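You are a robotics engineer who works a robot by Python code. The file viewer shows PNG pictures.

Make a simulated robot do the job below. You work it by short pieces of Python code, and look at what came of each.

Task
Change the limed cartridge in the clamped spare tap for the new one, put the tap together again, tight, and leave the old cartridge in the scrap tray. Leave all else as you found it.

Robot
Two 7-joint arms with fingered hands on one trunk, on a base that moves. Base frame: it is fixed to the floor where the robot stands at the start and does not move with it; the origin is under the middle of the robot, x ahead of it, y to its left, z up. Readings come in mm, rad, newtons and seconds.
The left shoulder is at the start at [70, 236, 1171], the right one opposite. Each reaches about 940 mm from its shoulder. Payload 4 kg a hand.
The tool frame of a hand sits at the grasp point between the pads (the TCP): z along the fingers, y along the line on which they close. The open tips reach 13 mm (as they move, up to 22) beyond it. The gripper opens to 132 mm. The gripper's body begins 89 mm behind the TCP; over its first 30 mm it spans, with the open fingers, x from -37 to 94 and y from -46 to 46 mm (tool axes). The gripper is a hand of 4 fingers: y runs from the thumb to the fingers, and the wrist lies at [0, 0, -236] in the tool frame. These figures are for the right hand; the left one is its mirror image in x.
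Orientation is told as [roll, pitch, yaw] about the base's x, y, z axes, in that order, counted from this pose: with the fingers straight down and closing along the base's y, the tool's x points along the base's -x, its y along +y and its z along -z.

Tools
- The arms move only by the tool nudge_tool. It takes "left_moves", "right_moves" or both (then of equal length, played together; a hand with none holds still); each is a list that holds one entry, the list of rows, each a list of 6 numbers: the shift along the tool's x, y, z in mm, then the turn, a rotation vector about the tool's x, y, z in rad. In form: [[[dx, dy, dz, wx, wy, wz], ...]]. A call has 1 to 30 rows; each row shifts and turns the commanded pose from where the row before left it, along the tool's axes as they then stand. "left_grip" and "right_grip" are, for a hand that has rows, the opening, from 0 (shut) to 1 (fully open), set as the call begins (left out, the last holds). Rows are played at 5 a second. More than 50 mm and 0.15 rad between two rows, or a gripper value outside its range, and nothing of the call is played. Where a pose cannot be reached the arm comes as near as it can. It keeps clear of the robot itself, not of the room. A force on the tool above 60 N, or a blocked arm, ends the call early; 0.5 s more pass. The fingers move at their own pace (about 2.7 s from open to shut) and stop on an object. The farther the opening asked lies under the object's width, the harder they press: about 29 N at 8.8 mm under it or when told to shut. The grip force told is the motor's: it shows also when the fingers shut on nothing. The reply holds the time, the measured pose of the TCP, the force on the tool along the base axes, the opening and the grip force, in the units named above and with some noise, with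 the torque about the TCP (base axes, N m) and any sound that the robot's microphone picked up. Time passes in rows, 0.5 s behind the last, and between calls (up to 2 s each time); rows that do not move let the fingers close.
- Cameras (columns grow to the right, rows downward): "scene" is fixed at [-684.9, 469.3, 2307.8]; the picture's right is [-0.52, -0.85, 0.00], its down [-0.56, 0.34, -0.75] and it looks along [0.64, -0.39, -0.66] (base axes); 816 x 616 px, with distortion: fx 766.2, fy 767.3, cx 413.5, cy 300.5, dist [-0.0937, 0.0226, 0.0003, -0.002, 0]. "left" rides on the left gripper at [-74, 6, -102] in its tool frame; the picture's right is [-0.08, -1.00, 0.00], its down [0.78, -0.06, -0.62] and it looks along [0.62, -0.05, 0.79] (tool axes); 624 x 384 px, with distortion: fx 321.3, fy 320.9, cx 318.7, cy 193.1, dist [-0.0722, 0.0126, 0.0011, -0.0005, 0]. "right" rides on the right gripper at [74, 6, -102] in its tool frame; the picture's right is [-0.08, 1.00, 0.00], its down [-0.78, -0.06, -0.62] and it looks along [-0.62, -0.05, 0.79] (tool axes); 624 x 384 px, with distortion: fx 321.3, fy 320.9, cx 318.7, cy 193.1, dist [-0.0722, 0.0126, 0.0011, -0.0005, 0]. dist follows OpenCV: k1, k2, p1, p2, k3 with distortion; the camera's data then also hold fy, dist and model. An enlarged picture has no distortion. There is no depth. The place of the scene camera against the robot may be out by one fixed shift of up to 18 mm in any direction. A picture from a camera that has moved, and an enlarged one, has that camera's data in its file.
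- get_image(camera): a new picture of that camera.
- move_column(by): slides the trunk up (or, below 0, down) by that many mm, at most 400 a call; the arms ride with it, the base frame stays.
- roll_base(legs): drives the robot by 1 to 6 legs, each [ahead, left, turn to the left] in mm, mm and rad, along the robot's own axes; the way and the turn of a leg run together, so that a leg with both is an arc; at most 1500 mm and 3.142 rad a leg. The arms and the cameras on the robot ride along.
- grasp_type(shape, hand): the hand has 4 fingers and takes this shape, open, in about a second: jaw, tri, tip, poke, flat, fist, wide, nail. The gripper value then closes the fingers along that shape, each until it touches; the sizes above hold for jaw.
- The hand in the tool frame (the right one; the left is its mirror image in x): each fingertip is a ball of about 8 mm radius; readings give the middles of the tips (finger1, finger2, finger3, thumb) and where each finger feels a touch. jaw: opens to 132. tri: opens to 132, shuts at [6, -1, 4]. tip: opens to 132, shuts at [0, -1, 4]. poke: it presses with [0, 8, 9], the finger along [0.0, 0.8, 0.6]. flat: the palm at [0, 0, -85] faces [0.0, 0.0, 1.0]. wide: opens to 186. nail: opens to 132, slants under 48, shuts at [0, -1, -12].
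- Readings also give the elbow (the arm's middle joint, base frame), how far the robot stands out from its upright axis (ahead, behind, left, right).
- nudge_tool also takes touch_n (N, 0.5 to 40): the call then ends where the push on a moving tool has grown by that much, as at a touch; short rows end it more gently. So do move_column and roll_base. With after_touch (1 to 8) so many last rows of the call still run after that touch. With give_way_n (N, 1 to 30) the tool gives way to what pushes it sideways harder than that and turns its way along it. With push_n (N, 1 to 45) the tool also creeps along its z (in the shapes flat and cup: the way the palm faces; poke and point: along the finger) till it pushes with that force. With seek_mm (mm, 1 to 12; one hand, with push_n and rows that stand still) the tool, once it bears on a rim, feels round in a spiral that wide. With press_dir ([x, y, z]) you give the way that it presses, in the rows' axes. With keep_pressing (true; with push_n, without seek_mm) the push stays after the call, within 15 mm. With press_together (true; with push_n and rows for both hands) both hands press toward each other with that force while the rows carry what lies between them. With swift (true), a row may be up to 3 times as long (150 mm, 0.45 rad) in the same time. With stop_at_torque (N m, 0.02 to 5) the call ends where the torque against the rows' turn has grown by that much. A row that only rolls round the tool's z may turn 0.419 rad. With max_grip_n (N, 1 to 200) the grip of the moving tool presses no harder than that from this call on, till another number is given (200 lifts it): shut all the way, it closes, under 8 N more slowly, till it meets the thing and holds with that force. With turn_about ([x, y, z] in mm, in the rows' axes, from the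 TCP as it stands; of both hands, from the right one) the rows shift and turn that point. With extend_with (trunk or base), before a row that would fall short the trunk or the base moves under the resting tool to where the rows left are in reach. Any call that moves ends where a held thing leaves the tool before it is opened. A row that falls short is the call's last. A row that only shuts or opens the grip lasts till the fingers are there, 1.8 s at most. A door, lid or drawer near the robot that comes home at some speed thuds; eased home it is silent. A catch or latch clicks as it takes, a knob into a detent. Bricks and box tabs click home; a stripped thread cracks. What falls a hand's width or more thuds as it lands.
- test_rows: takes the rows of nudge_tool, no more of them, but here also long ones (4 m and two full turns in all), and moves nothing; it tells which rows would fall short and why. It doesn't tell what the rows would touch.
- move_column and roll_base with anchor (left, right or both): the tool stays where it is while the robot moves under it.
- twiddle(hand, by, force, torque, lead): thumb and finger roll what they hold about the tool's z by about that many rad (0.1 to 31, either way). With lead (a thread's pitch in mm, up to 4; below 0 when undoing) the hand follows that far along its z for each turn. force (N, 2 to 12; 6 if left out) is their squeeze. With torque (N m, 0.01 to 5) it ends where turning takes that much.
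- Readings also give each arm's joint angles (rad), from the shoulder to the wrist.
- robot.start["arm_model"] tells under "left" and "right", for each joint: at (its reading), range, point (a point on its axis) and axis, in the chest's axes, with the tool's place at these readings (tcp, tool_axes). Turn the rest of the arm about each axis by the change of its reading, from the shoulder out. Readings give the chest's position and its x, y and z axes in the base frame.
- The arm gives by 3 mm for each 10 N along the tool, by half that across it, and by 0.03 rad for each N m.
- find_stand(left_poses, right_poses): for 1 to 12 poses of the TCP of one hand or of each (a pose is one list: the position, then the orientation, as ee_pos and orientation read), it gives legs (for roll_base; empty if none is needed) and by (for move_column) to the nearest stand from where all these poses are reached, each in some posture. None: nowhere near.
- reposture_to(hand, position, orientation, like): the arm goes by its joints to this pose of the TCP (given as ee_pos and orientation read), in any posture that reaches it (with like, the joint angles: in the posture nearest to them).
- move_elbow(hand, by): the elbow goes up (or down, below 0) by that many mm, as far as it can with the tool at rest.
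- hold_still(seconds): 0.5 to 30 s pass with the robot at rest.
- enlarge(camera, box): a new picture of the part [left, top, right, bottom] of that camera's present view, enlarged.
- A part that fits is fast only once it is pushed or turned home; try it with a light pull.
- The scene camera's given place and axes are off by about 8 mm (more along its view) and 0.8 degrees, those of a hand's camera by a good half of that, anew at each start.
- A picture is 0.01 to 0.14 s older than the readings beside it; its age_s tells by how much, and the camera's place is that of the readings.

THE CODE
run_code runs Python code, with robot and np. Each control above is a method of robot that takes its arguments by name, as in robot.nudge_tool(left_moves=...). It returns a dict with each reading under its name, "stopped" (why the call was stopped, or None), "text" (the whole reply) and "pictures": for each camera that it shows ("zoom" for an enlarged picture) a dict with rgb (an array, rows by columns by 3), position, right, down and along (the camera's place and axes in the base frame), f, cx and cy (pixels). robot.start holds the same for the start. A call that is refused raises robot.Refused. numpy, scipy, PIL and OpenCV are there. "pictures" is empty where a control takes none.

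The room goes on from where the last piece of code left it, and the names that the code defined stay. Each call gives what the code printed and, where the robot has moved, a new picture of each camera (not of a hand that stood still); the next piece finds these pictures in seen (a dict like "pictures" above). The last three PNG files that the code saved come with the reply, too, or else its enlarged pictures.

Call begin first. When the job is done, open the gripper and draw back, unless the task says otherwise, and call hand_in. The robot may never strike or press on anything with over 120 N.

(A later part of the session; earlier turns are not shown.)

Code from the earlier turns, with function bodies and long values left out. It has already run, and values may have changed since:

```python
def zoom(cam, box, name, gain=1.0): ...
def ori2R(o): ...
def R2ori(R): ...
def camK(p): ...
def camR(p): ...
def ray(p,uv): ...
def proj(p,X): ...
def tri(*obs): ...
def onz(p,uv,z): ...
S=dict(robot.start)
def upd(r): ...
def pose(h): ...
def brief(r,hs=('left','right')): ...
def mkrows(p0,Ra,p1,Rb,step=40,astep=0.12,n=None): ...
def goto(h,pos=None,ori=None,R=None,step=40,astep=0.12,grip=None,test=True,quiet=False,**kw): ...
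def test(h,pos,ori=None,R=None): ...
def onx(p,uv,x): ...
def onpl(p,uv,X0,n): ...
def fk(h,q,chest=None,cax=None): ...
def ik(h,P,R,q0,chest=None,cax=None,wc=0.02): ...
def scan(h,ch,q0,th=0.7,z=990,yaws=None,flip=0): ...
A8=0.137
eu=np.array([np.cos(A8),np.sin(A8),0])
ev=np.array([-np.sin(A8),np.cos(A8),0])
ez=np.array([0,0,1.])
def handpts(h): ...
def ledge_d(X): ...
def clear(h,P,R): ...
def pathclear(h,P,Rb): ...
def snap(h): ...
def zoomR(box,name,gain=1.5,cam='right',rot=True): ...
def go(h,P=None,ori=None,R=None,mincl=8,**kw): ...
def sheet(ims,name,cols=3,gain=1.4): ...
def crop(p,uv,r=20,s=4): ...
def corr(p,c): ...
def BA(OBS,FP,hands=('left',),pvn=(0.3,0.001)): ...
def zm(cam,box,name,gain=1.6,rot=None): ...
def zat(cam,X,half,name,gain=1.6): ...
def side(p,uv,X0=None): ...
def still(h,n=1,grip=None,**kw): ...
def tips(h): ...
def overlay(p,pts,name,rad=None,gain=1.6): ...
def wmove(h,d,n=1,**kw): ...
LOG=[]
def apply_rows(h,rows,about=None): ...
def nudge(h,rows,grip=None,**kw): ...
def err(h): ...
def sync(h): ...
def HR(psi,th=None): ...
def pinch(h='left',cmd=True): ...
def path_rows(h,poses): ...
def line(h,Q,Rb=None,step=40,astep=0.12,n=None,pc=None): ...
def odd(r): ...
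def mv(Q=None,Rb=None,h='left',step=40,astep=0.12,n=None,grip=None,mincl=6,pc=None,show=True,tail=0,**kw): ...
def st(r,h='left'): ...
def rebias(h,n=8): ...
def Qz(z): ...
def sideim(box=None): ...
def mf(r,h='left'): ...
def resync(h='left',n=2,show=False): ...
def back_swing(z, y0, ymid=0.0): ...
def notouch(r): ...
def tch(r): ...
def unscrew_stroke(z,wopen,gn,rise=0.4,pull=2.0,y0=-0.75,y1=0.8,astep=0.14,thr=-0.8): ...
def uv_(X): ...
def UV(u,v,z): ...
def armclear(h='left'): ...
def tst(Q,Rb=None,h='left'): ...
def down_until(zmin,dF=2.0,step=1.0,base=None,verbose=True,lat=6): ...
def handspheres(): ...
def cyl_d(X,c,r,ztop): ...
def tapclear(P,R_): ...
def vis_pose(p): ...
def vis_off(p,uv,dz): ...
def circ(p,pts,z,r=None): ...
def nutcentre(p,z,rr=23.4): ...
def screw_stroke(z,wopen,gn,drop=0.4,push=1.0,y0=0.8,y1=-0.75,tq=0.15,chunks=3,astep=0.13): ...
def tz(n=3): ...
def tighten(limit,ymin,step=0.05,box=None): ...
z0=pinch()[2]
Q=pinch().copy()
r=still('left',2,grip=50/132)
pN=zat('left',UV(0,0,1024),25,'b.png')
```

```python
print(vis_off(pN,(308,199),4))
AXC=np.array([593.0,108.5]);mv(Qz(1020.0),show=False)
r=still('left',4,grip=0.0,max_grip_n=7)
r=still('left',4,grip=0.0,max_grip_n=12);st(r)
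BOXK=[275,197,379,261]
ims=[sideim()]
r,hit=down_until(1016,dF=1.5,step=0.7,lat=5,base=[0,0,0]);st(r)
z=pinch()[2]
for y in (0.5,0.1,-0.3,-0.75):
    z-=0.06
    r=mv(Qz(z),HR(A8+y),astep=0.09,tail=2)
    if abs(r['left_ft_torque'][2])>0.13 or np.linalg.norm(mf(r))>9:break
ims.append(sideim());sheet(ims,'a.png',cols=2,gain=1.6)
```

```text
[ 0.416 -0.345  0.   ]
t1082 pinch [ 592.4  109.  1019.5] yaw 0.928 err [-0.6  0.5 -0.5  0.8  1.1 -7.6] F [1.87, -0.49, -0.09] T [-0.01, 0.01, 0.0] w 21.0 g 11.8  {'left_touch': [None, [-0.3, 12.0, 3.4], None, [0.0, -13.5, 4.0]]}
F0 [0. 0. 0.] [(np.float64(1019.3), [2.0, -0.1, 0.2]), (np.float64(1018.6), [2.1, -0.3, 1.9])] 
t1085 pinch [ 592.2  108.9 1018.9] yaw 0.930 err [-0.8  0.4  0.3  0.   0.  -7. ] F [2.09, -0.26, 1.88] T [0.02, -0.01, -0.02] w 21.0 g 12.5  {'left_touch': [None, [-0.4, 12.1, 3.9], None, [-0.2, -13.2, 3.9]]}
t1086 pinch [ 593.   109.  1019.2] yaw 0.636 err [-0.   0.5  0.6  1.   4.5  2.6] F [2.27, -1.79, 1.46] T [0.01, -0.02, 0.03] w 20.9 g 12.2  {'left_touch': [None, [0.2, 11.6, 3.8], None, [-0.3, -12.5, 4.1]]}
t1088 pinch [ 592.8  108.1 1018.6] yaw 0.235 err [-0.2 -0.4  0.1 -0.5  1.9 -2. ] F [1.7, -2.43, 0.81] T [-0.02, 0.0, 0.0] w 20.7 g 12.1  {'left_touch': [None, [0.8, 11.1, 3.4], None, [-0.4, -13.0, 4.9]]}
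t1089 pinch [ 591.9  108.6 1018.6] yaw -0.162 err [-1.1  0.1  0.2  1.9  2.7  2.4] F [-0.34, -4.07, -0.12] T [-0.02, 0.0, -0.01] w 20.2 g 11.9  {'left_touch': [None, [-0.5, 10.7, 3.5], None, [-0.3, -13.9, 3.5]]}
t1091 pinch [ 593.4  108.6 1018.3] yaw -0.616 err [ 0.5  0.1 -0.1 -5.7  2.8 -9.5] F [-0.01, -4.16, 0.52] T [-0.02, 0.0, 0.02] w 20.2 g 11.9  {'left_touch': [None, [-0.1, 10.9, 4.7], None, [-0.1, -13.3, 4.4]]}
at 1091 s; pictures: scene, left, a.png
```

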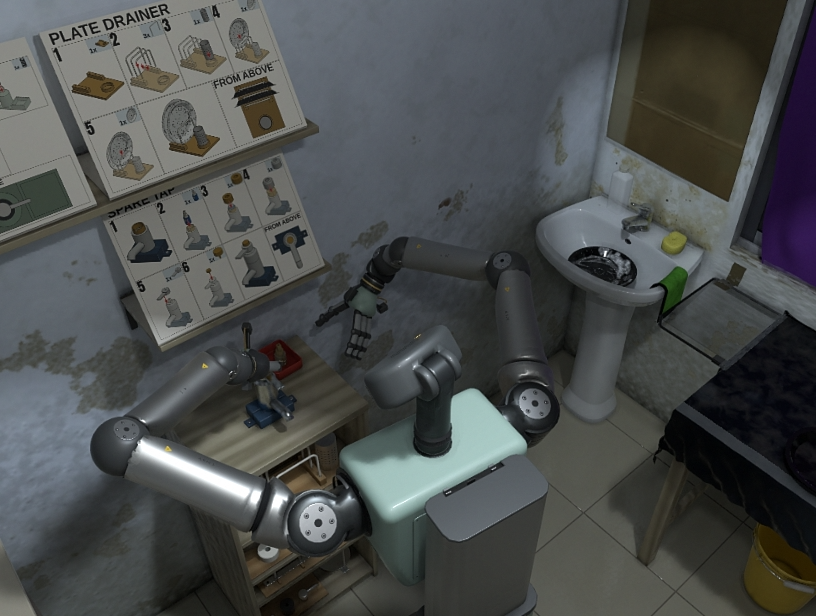

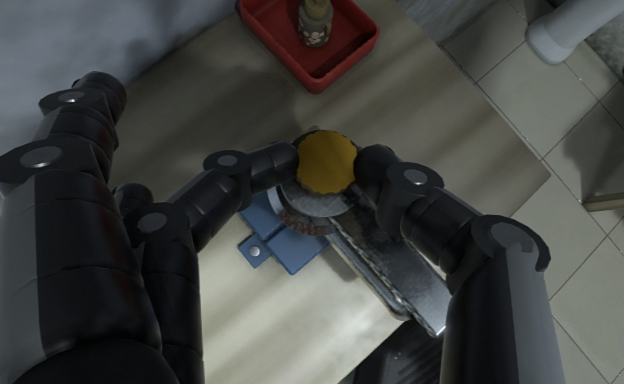

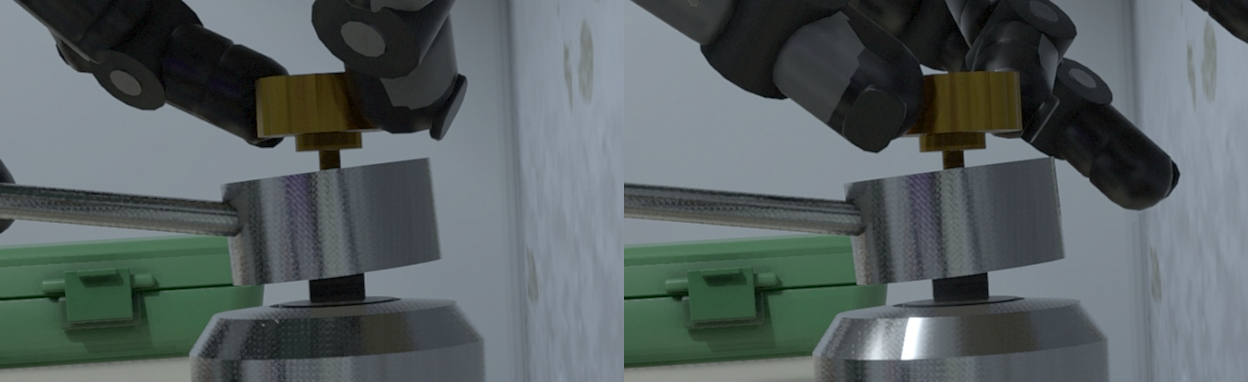

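```python
still('left',1,grip=34/132)
AXC=np.array([592.1,108.3]);z=1019.6;NS=1;ims=[sideim()]
for i in range(5):
    t=screw_stroke(z,34,13,drop=0.25,push=1.3,tq=0.12,chunks=2);ims.append(sideim());z-=0.25;NS+=1
    if t:break
sheet(ims[-6:],'a.png',cols=3,gain=1.6)
```

```text
w 22.4 touch [[-0.1, 10.7, 4.3], [0.3, -13.9, 3.5]] F1 [ 0.86 -4.09  0.61] Tz [0.02, 0.01]  
w 19.3 touch [[-0.5, 11.1, 4.9], [-0.2, -13.9, 2.4]] F1 [ 1.59 -2.36 -0.07] Tz [0.02, -0.01]  
w 21.4 touch [[-1.1, 10.3, 4.6], [-1.2, -15.2, 3.9]] F1 [0.58 0.05 2.29] Tz [0.06, 0.03]  
w 21.4 touch [[-1.0, 10.9, 4.6], [-1.2, -13.9, 4.0]] F1 [-0.78 -1.74  0.03] Tz [0.05, -0.01]  
w 20.5 touch [[-0.7, 12.2, 3.5], [-0.5, -12.2, 3.6]] F1 [ 0.67 -2.62  1.15] Tz [0.01, 0.02]
at 1157 s; pictures: scene, left, a.png
```

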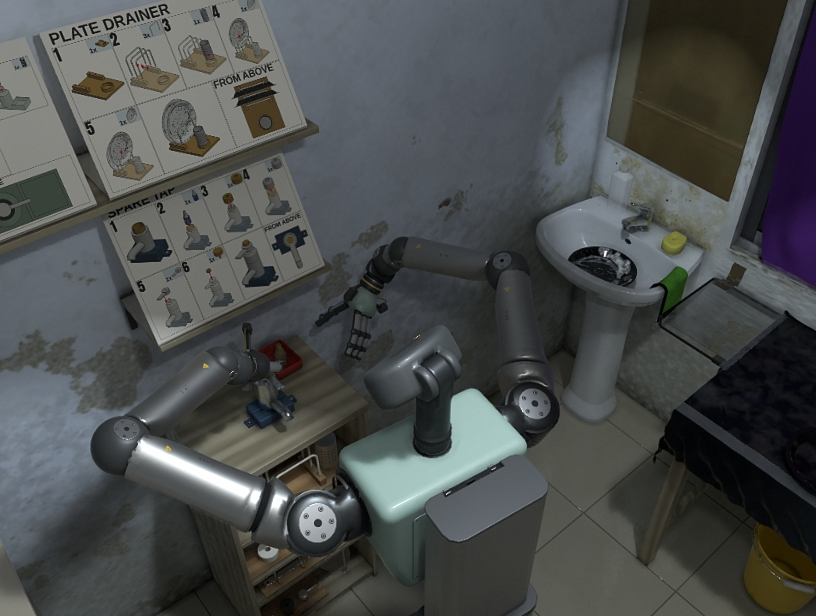

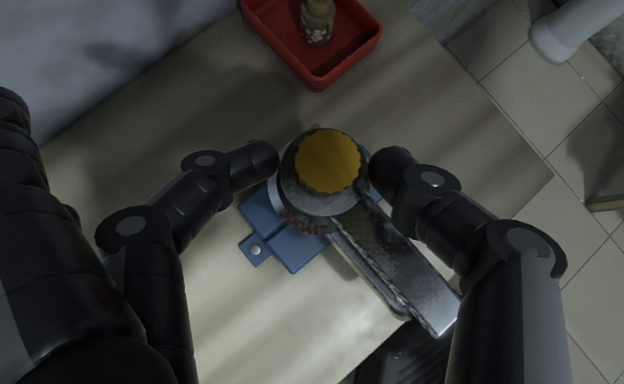

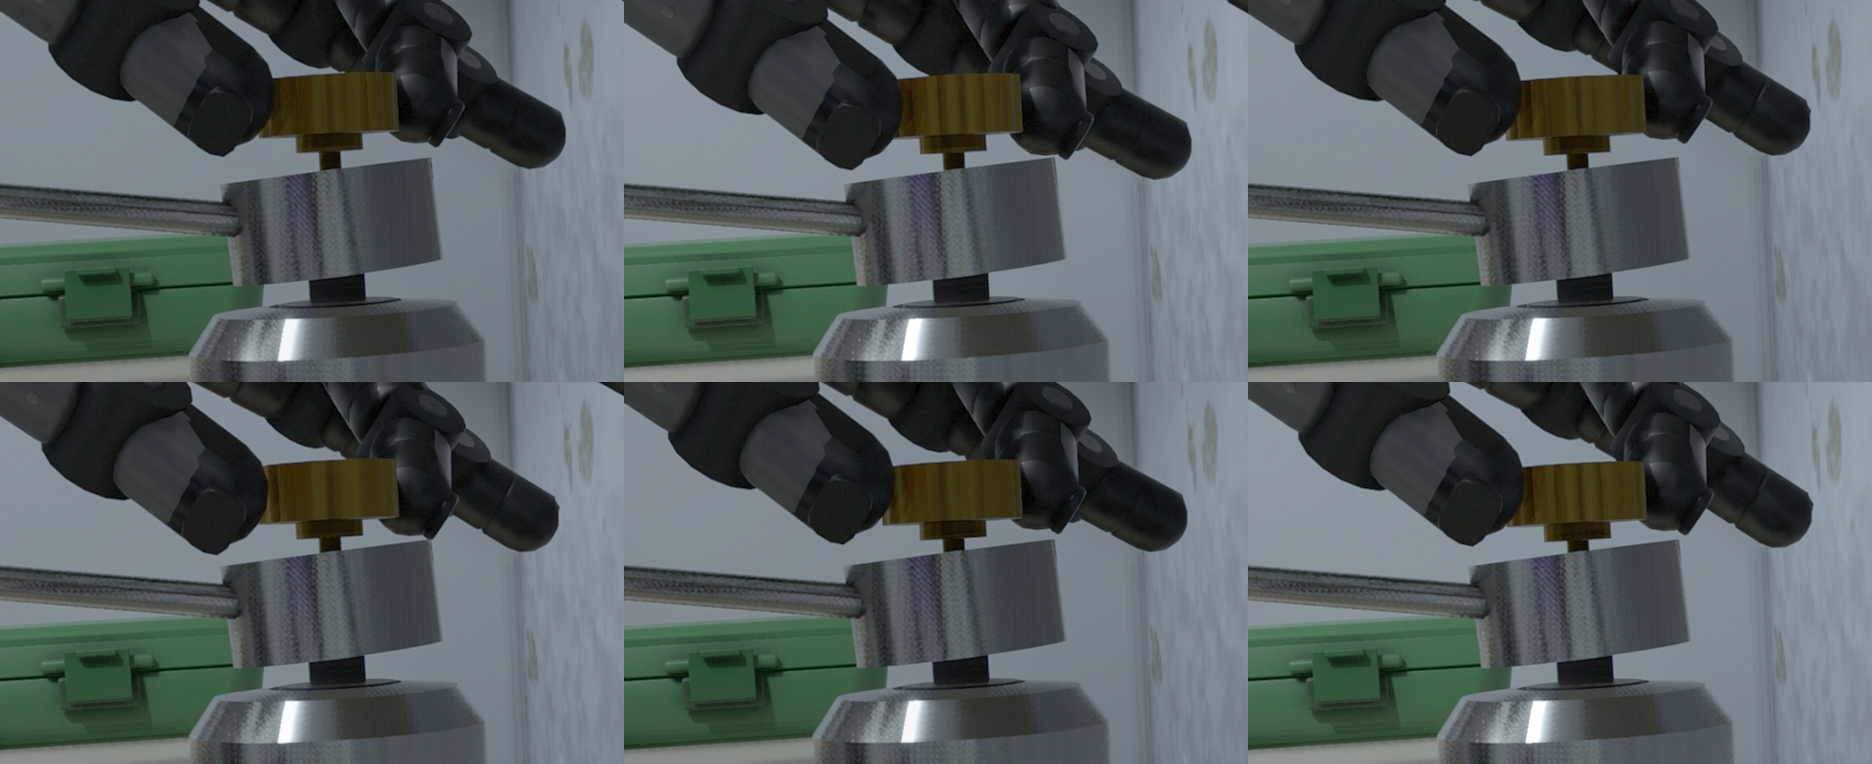

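```python
ims=[]
for i in range(8):
    t=screw_stroke(max(z,1016.8),34,14,drop=0.25,push=0.3,tq=0.12,chunks=2);ims.append(sideim());z-=0.2;NS+=1
    if t:break
print(NS,z)
sheet(ims[-6:],'a.png',cols=3,gain=1.6)
```

```text
w 20.4 touch [[0.5, 11.0, 4.6], [0.4, -12.3, 2.6]] F1 [ 0.93 -1.52  0.  ] Tz [0.02, 0.0]  
w 20.1 touch [[-0.1, 11.8, 5.1], [0.2, -13.4, 2.7]] F1 [-2.41 -1.53  0.12] Tz [0.02, -0.01]  
w 21.1 touch [[-0.7, 11.6, 4.3], [-0.2, -13.8, 3.1]] F1 [ 1.82 -6.15 -0.17] Tz [-0.01, 0.09]  
w 21.5 touch [[0.3, 10.0, 5.5], [-0.1, -15.5, 4.0]] F1 [-0.77 -2.34  1.88] Tz [0.04, 0.01]  
w 22.8 touch [[0.8, 10.7, 4.6], [-0.9, -13.7, 2.8]] F1 [-0.76 -1.06  0.  ] Tz [0.0, 0.03]  
w 21.5 touch [[0.2, 10.4, 5.4], [0.4, -12.7, 3.1]] F1 [-2.66 -0.67  1.26] Tz [0.02, 0.03]  
w 20.1 touch [[-0.5, 13.5, 4.7], [-1.2, -12.6, 3.9]] F1 [-6.29 -0.02  0.21] Tz [0.01, -0.01]  
w 21.6 touch [[-0.2, 12.1, 3.4], [-0.8, -12.8, 4.1]] F1 [-0.26 -3.65  0.34] Tz [0.02, -0.03]  
14 1016.7499999999997
at 1262 s; pictures: scene, a.png
```

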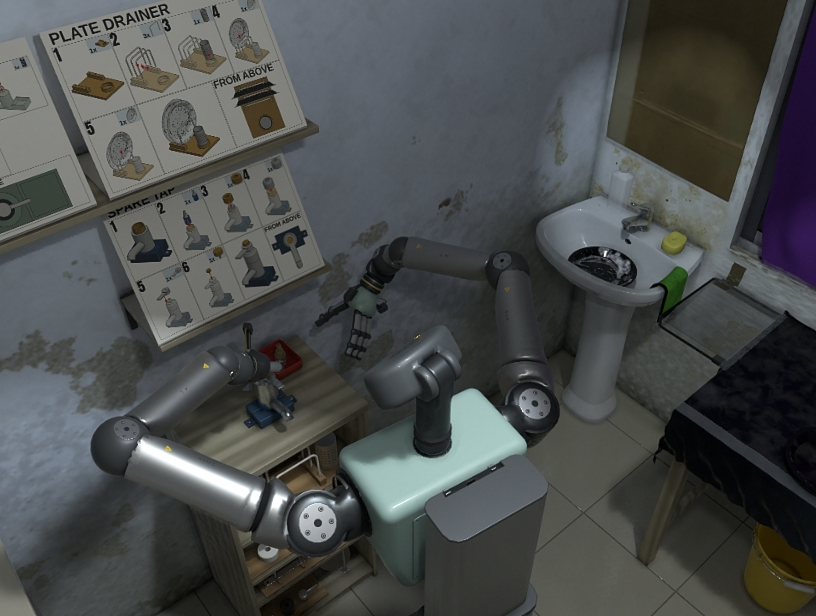

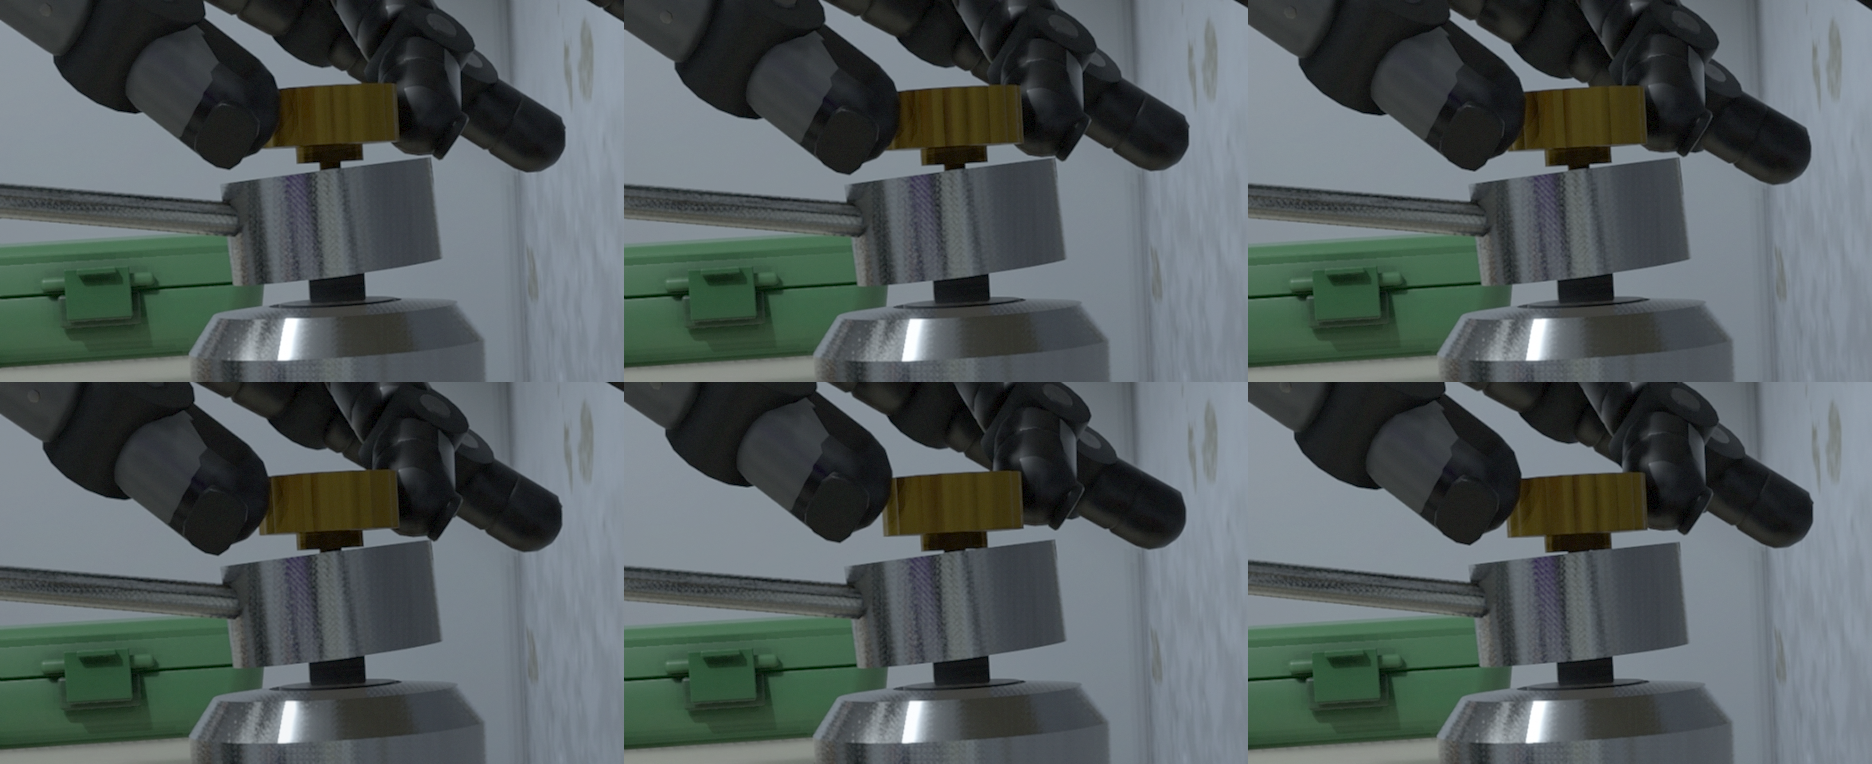

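```python
ims=[]
for i in range(5):
    t=screw_stroke(1016.3,34,20,drop=0.25,push=0.0,tq=0.09,chunks=5,astep=0.08);ims.append(sideim());NS+=1
    if t:break
print(NS,S['left_orientation'],S['left_ft_torque'],err('left'))
sheet(ims[-6:],'a.png',cols=3,gain=1.6)
```

```text
w 20.3 touch [[-0.2, 10.9, 5.3], [0.2, -14.2, 2.6]] F1 [ 1.98 -2.48  0.5 ] Tz [0.06, 0.01, 0.06, 0.03, 0.01]  
w 21.4 touch [[-0.6, 11.3, 3.5], [-0.2, -13.4, 3.5]] F1 [-2.86  0.04 -0.23] Tz [-0.01, 0.01, 0.04, 0.01, 0.01]  
w 21.1 touch [[-1.3, 11.5, 4.0], [-0.6, -13.6, 4.5]] F1 [-1.51 -1.76 -0.32] Tz [0.0, 0.01, 0.05, 0.07, 0.08]  
t1317 pinch [ 593.2  109.  1015.3] yaw 0.770 err [  1.3   0.2  -1.    5.9  -1.6 146.6] F [-0.9, 0.5, -0.1] T [0.03, 0.01, 0.04] w 19.6 g 19.9 stopped in row 3 (left hand): the torque grew by the amount asked; the commanded pose is now the measured one {'left_touch': [None, [-0.7, 12.8, 5.7], None, [-0.3, -13.5, 2.9]], 'stopped in row 3 (left hand)': 'the torque grew by the amount asked; the commanded pose is now the measured one'}
w 19.6 touch [[-0.8, 12.4, 5.1], [0.0, -12.7, 4.0]] F1 [-0.9  0.5 -0.1] Tz [0.04] stopped in row 3 (left hand): the torque grew by the amount asked; the commanded pose is now the measured one {'stopped in row 3 (left hand)': 'the torque grew by the amount asked; the commanded pose is now the measured one'}
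18 [0.005, -0.805, 0.77] [0.03, 0.01, 0.04] [  1.3   0.2  -1.    5.9  -1.6 146.6]
at 1317 s; pictures: scene, left, a.png
```

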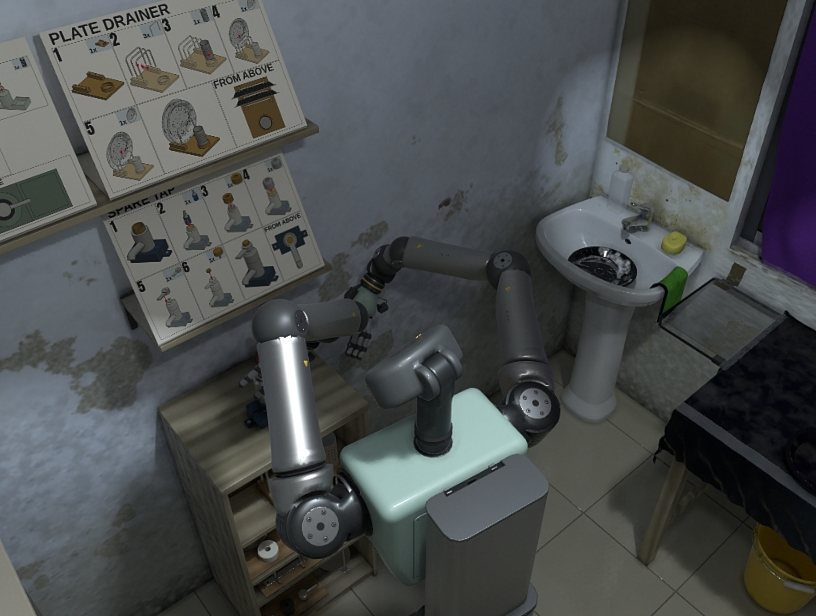

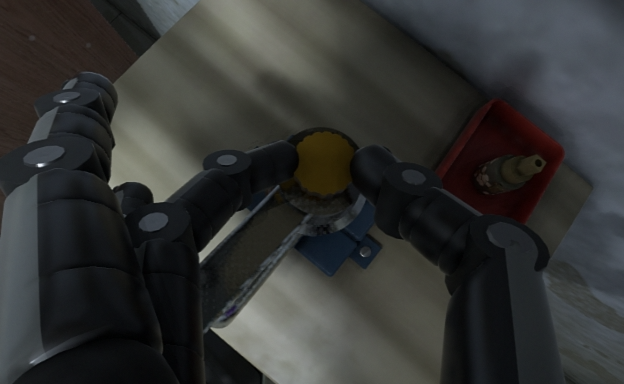

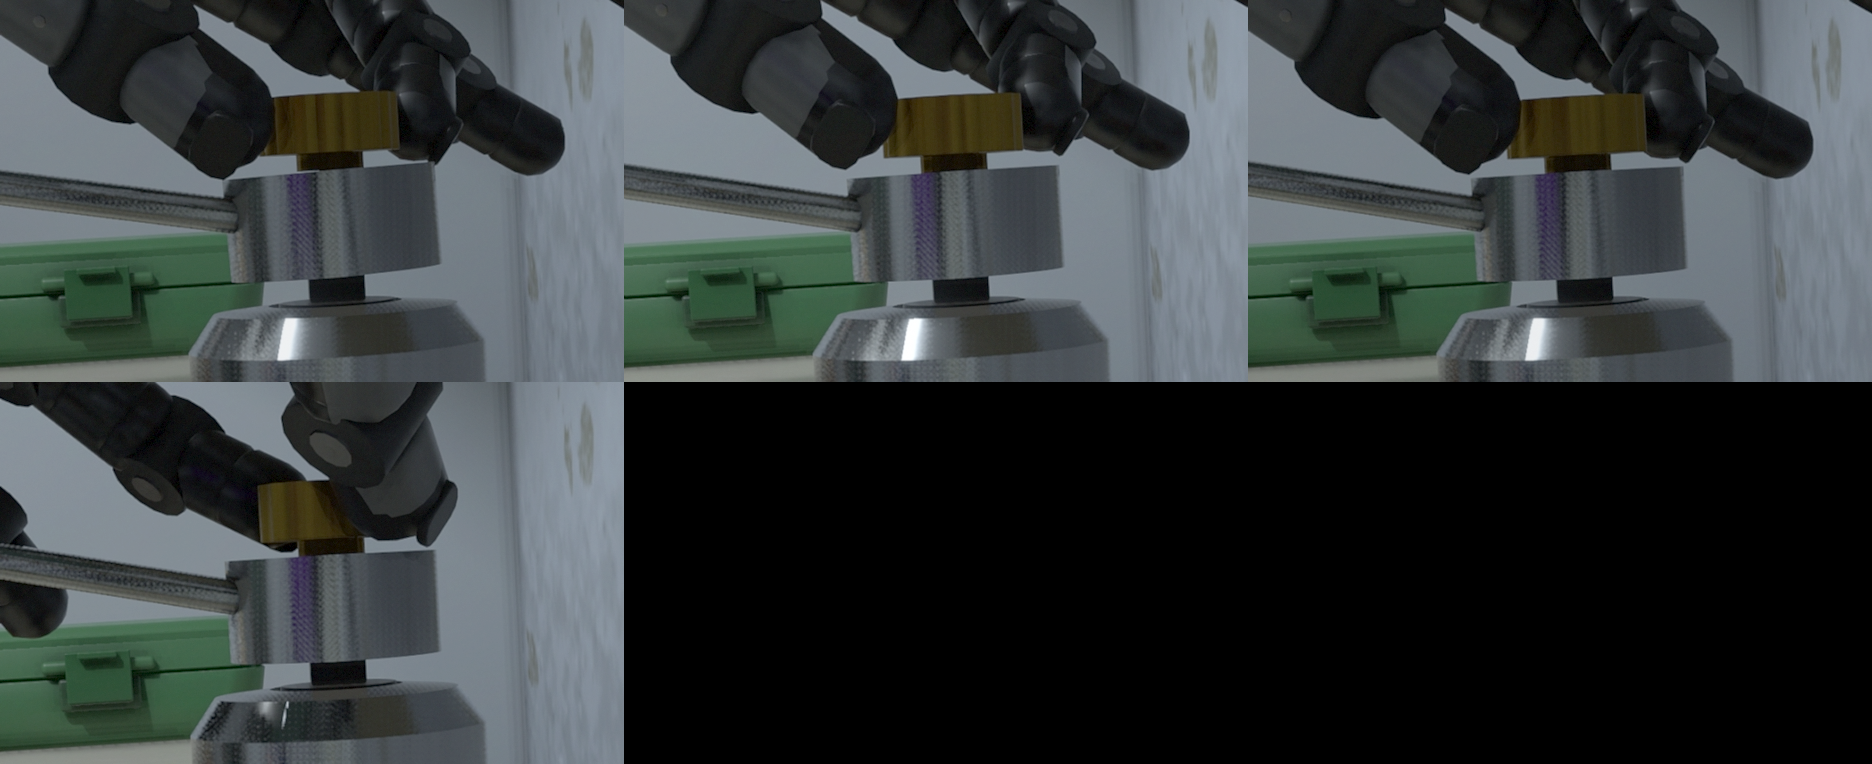

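```python
sync('left');LOG.clear()
r=still('left',2,grip=0.0,max_grip_n=200)
def tz(n=5):
    T=[S['left_ft_torque']]
    for i in range(n-1):T.append(upd(robot.hold_still(seconds=0.5))['left_ft_torque'])
    return np.mean(T,0)
ims=tighten(0.195,A8-0.7,box=BOXK)
sheet(ims[-6:],'a.png',cols=3,gain=1.6)
```

```text
yaw 0.723 cmd 0.720 Tz 0.108 (axis 0.110) [ 0.63 -0.06 -0.33] [[-0.2, 12.2, 5.0], [-0.3, -12.8, 3.5]] 
yaw 0.671 cmd 0.670 Tz 0.092 (axis 0.100) [ 0.49 -1.32 -2.24] [[0.0, 11.8, 5.3], [0.1, -12.5, 3.1]] 
yaw 0.623 cmd 0.620 Tz 0.112 (axis 0.130) [ 1.45 -3.02 -1.5 ] [[0.5, 11.7, 5.2], [0.1, -12.6, 3.1]] 
yaw 0.579 cmd 0.570 Tz 0.128 (axis 0.142) [ 2.44 -2.01 -0.76] [[-0.5, 11.7, 5.0], [0.0, -12.9, 3.4]] 
yaw 0.519 cmd 0.520 Tz 0.136 (axis 0.148) [ 2.15 -1.82  0.15] [[0.6, 12.4, 4.6], [-0.5, -13.3, 2.6]] 
yaw 0.470 cmd 0.470 Tz 0.126 (axis 0.139) [-0.23 -2.63  0.13] [[-0.1, 11.9, 5.4], [-0.2, -13.4, 3.0]] 
yaw 0.424 cmd 0.420 Tz 0.126 (axis 0.137) [ 1.52 -1.87 -0.35] [[-0.1, 12.4, 5.0], [0.3, -13.2, 3.2]] 
yaw 0.377 cmd 0.370 Tz 0.144 (axis 0.162) [ 1.98 -3.44 -0.04] [[0.3, 11.6, 4.4], [0.1, -12.6, 2.1]] 
yaw 0.318 cmd 0.320 Tz 0.168 (axis 0.186) [ 2.64 -3.23  0.12] [[-0.6, 11.7, 5.1], [0.1, -13.2, 3.4]] 
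yaw 0.276 cmd 0.270 Tz 0.162 (axis 0.177) [ 2.39 -2.73  0.44] [[-0.4, 10.7, 4.8], [-1.0, -13.2, 3.4]] 
yaw 0.229 cmd 0.220 Tz 0.156 (axis 0.168) [ 3.22 -1.76 -0.33] [[0.4, 10.7, 5.1], [-0.5, -13.0, 3.0]] 
yaw 0.174 cmd 0.170 Tz 0.158 (axis 0.172) [ 2.79 -2.98  0.03] [[-0.8, 11.6, 5.4], [-0.4, -12.8, 3.5]] 
yaw 0.128 cmd 0.120 Tz 0.182 (axis 0.196) [ 2.21 -3.07 -0.47] [[0.8, 10.6, 5.3], [-0.5, -13.0, 3.0]]
at 1356 s; pictures: scene, left, a.png
```

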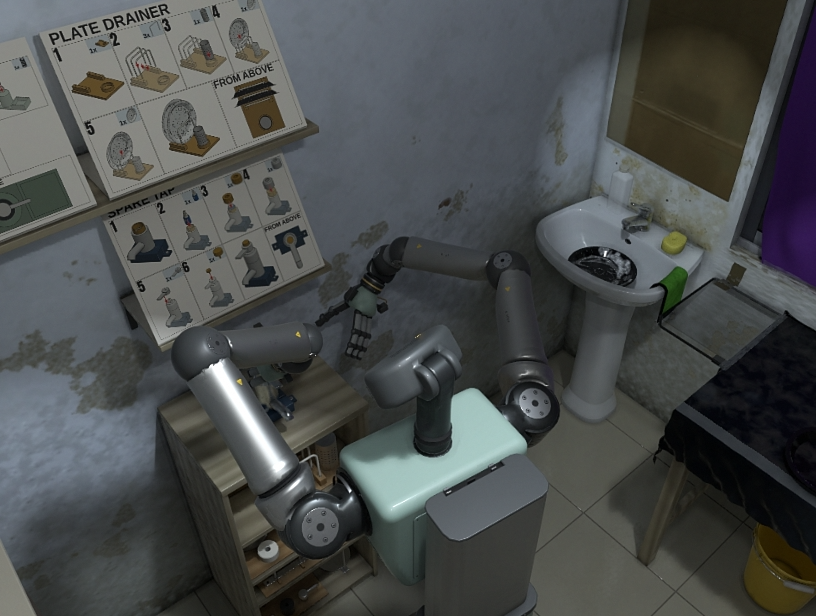

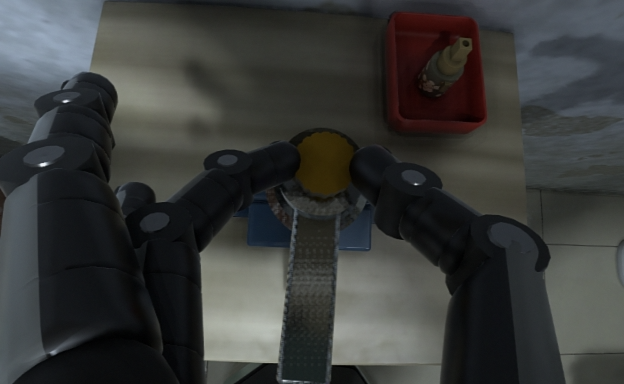

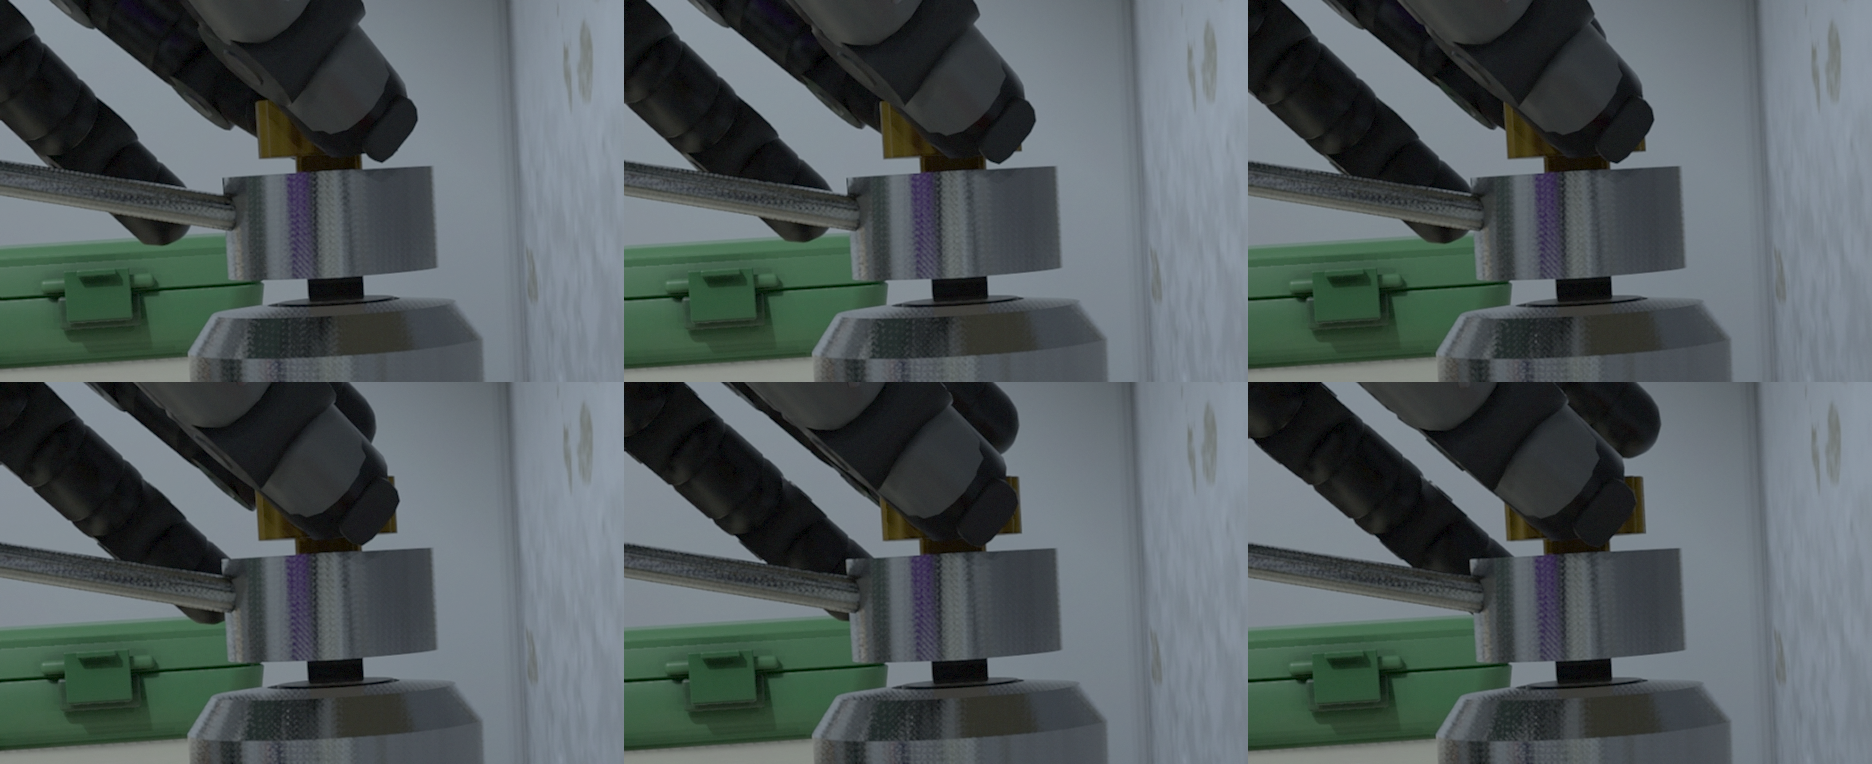

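```python
Q=pinch().copy()
r=mv(Q+[0,0,2.0],tail=4);r=mv(Q,tail=1,show=False)
r=still('left',2,grip=50/132);st(r)
mv(Qz(1034),step=6,show=False)
mv(UV(-45,10,1045),HR(A8,0.85),step=15);resync('left',2,True)
pF=zat('left',UV(-20,0,985),85,'a.png')
mv(UV(-70,110,1060),HR(A8,0.8),step=25)
z1=zat('right',UV(-15,0,965),75,'b.png')
z2=zat('right',UV(120,-114,890),60,'c.png')
for nm,X in [('knob top',UV(0,0,1020))]: print(proj(z1,X))
```

```text
t1357 pinch [ 592.6  108.7 1015.8] yaw 0.126 err [-0.6 -0.4 -1.5  0.7  0.1  6.7] F [2.65, -3.48, -3.38] T [-0.04, 0.03, 0.19] w 19.2 g 29.6  {'left_touch': [None, [-0.3, 10.9, 5.1], None, [0.1, -13.7, 3.3]]}
t1361 pinch [ 593.5  109.  1014.5] yaw 0.120 err [ 0.3 -0.1 -0.8  1.1  2.2  1.4] F [0.31, -0.58, -0.33] T [-0.03, -0.01, 0.01] w 49.9 g 0.0  
t1363 pinch [ 546.   113.  1047.8] yaw 0.133 err [-1.6 -0.1  2.8 -1.3 -0.2 -5.5] F [0.2, -0.3, -0.6] T [0.02, 0.0, 0.02] w 50.2 g 0.0  
bias [-2.1 -0.5  2.2] [ 0.4 -0.5 -1.7]
t1365 pinch [ 511.3  209.2 1057.7] yaw 0.136 err [ 2.1  0.4 -2.3 -1.8 -2.3 -3.2] F [-0.5, -0.1, 0.1] T [0.02, 0.04, 0.01] w 50.2 g 0.1  
[342.498  47.343]
at 1365 s; pictures: scene, left, a.png, b.png, c.png
```

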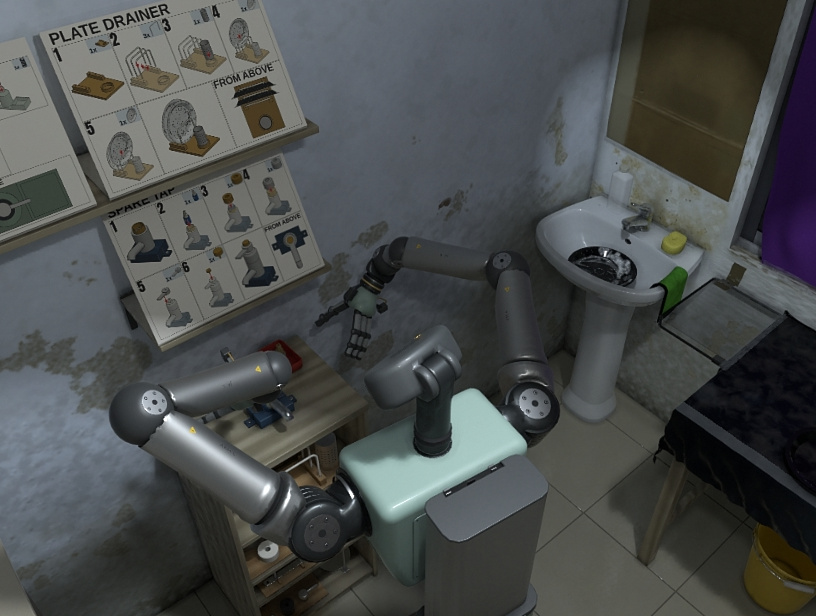

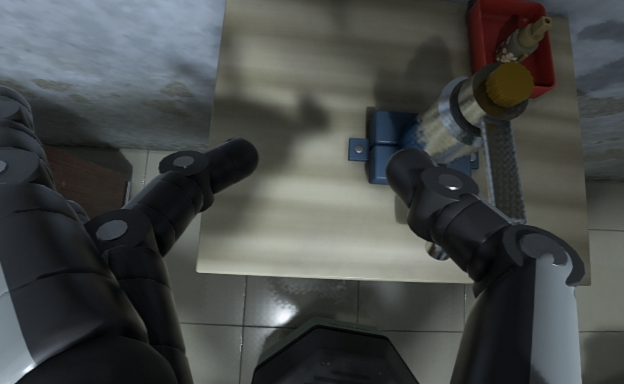

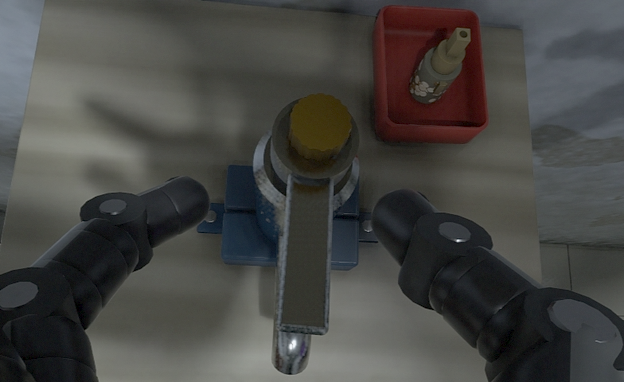

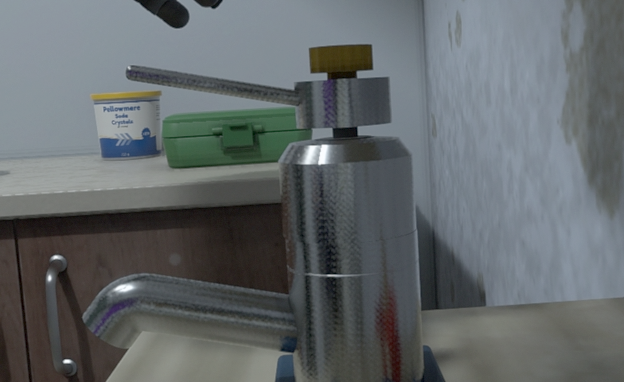

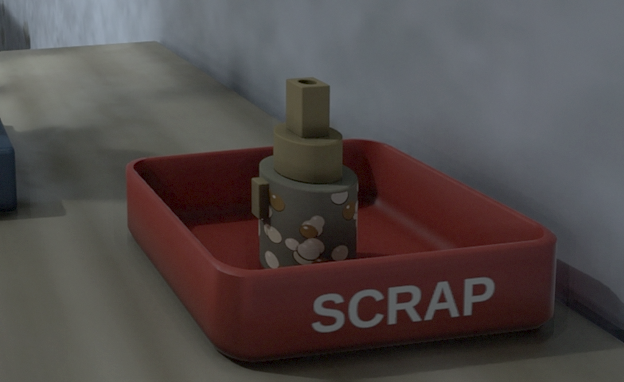

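```python
mv(UV(-75,140,1075),HR(A8,0.6),step=25,show=False)
mv(pinch('right')-ev*60+ez*50,h='right',step=25,show=False)
r=upd(robot.roll_base(legs=[[-200,0,0]]));brief(r)
r=still('left',2,grip=1.0)
r=upd(robot.hold_still(seconds=2));brief(r)
zoom('scene',[190,320,350,450],'a.png',1.5)
```

```text
t 1369.5 stopped: None
  left [ 295.   240.2 1075.9] [-0.007 -0.597  0.139] F [-0.9, -0.1, 0.0] T [-0.03, 0.04, 0.01] w 50.2 g 0.1
  right [ 422.  -163.7 1035.1] [-0.011 -0.794  1.715] F [0.3, 0.3, 0.2] T [-0.02, 0.01, -0.01] w 131.9 g 0.1
t 1373.4 stopped: None
  left [ 294.7  240.1 1076.1] [-0.01  -0.597  0.14 ] F [-0.3, -0.9, 0.3] T [-0.02, 0.0, -0.04] w 131.6 g 0.1
  right [ 421.6 -163.7 1035.3] [-0.011 -0.794  1.716] F [0.9, -0.6, 0.8] T [-0.02, 0.03, -0.01] w 131.9 g 0.0
   left_mean force : [-0.11, 0.16, -0.04]
   right_mean force : [-0.09, -0.23, 0.0]
at 1373 s; pictures: scene, right, left, a.png
```

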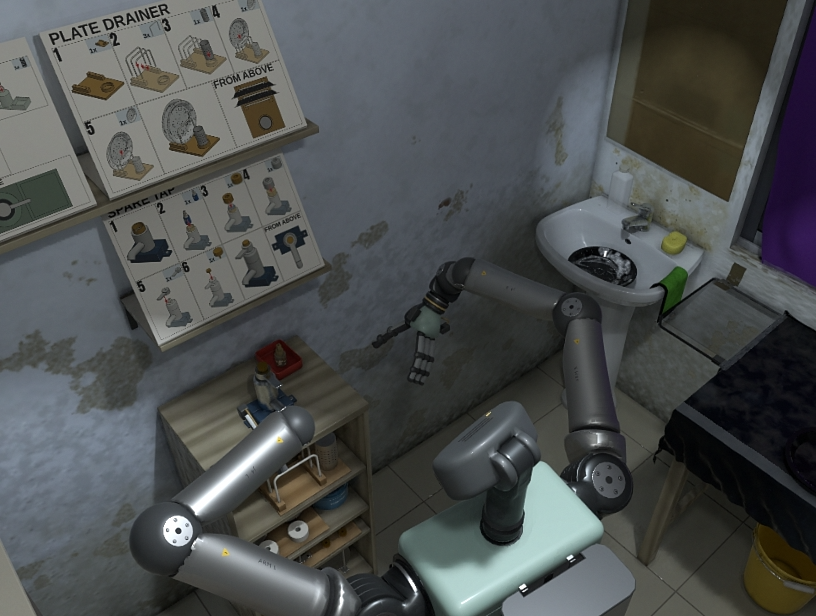

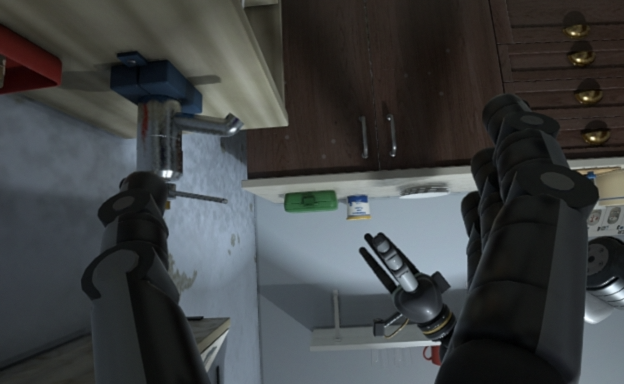

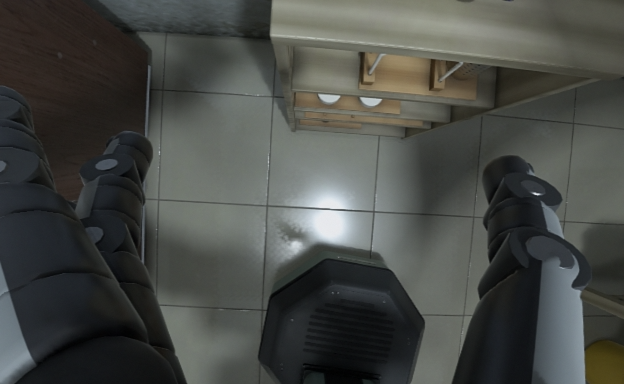

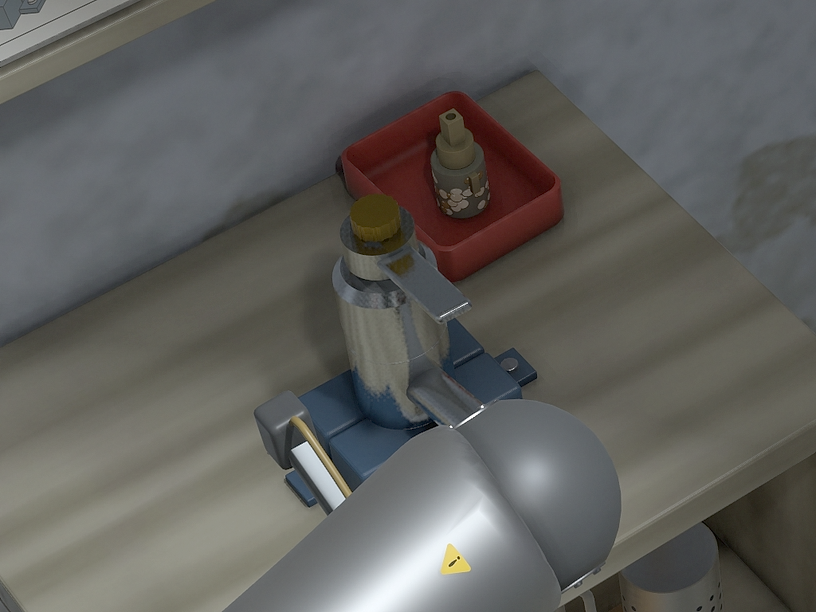

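Request:
hand_in()

```text
Handed in.
```

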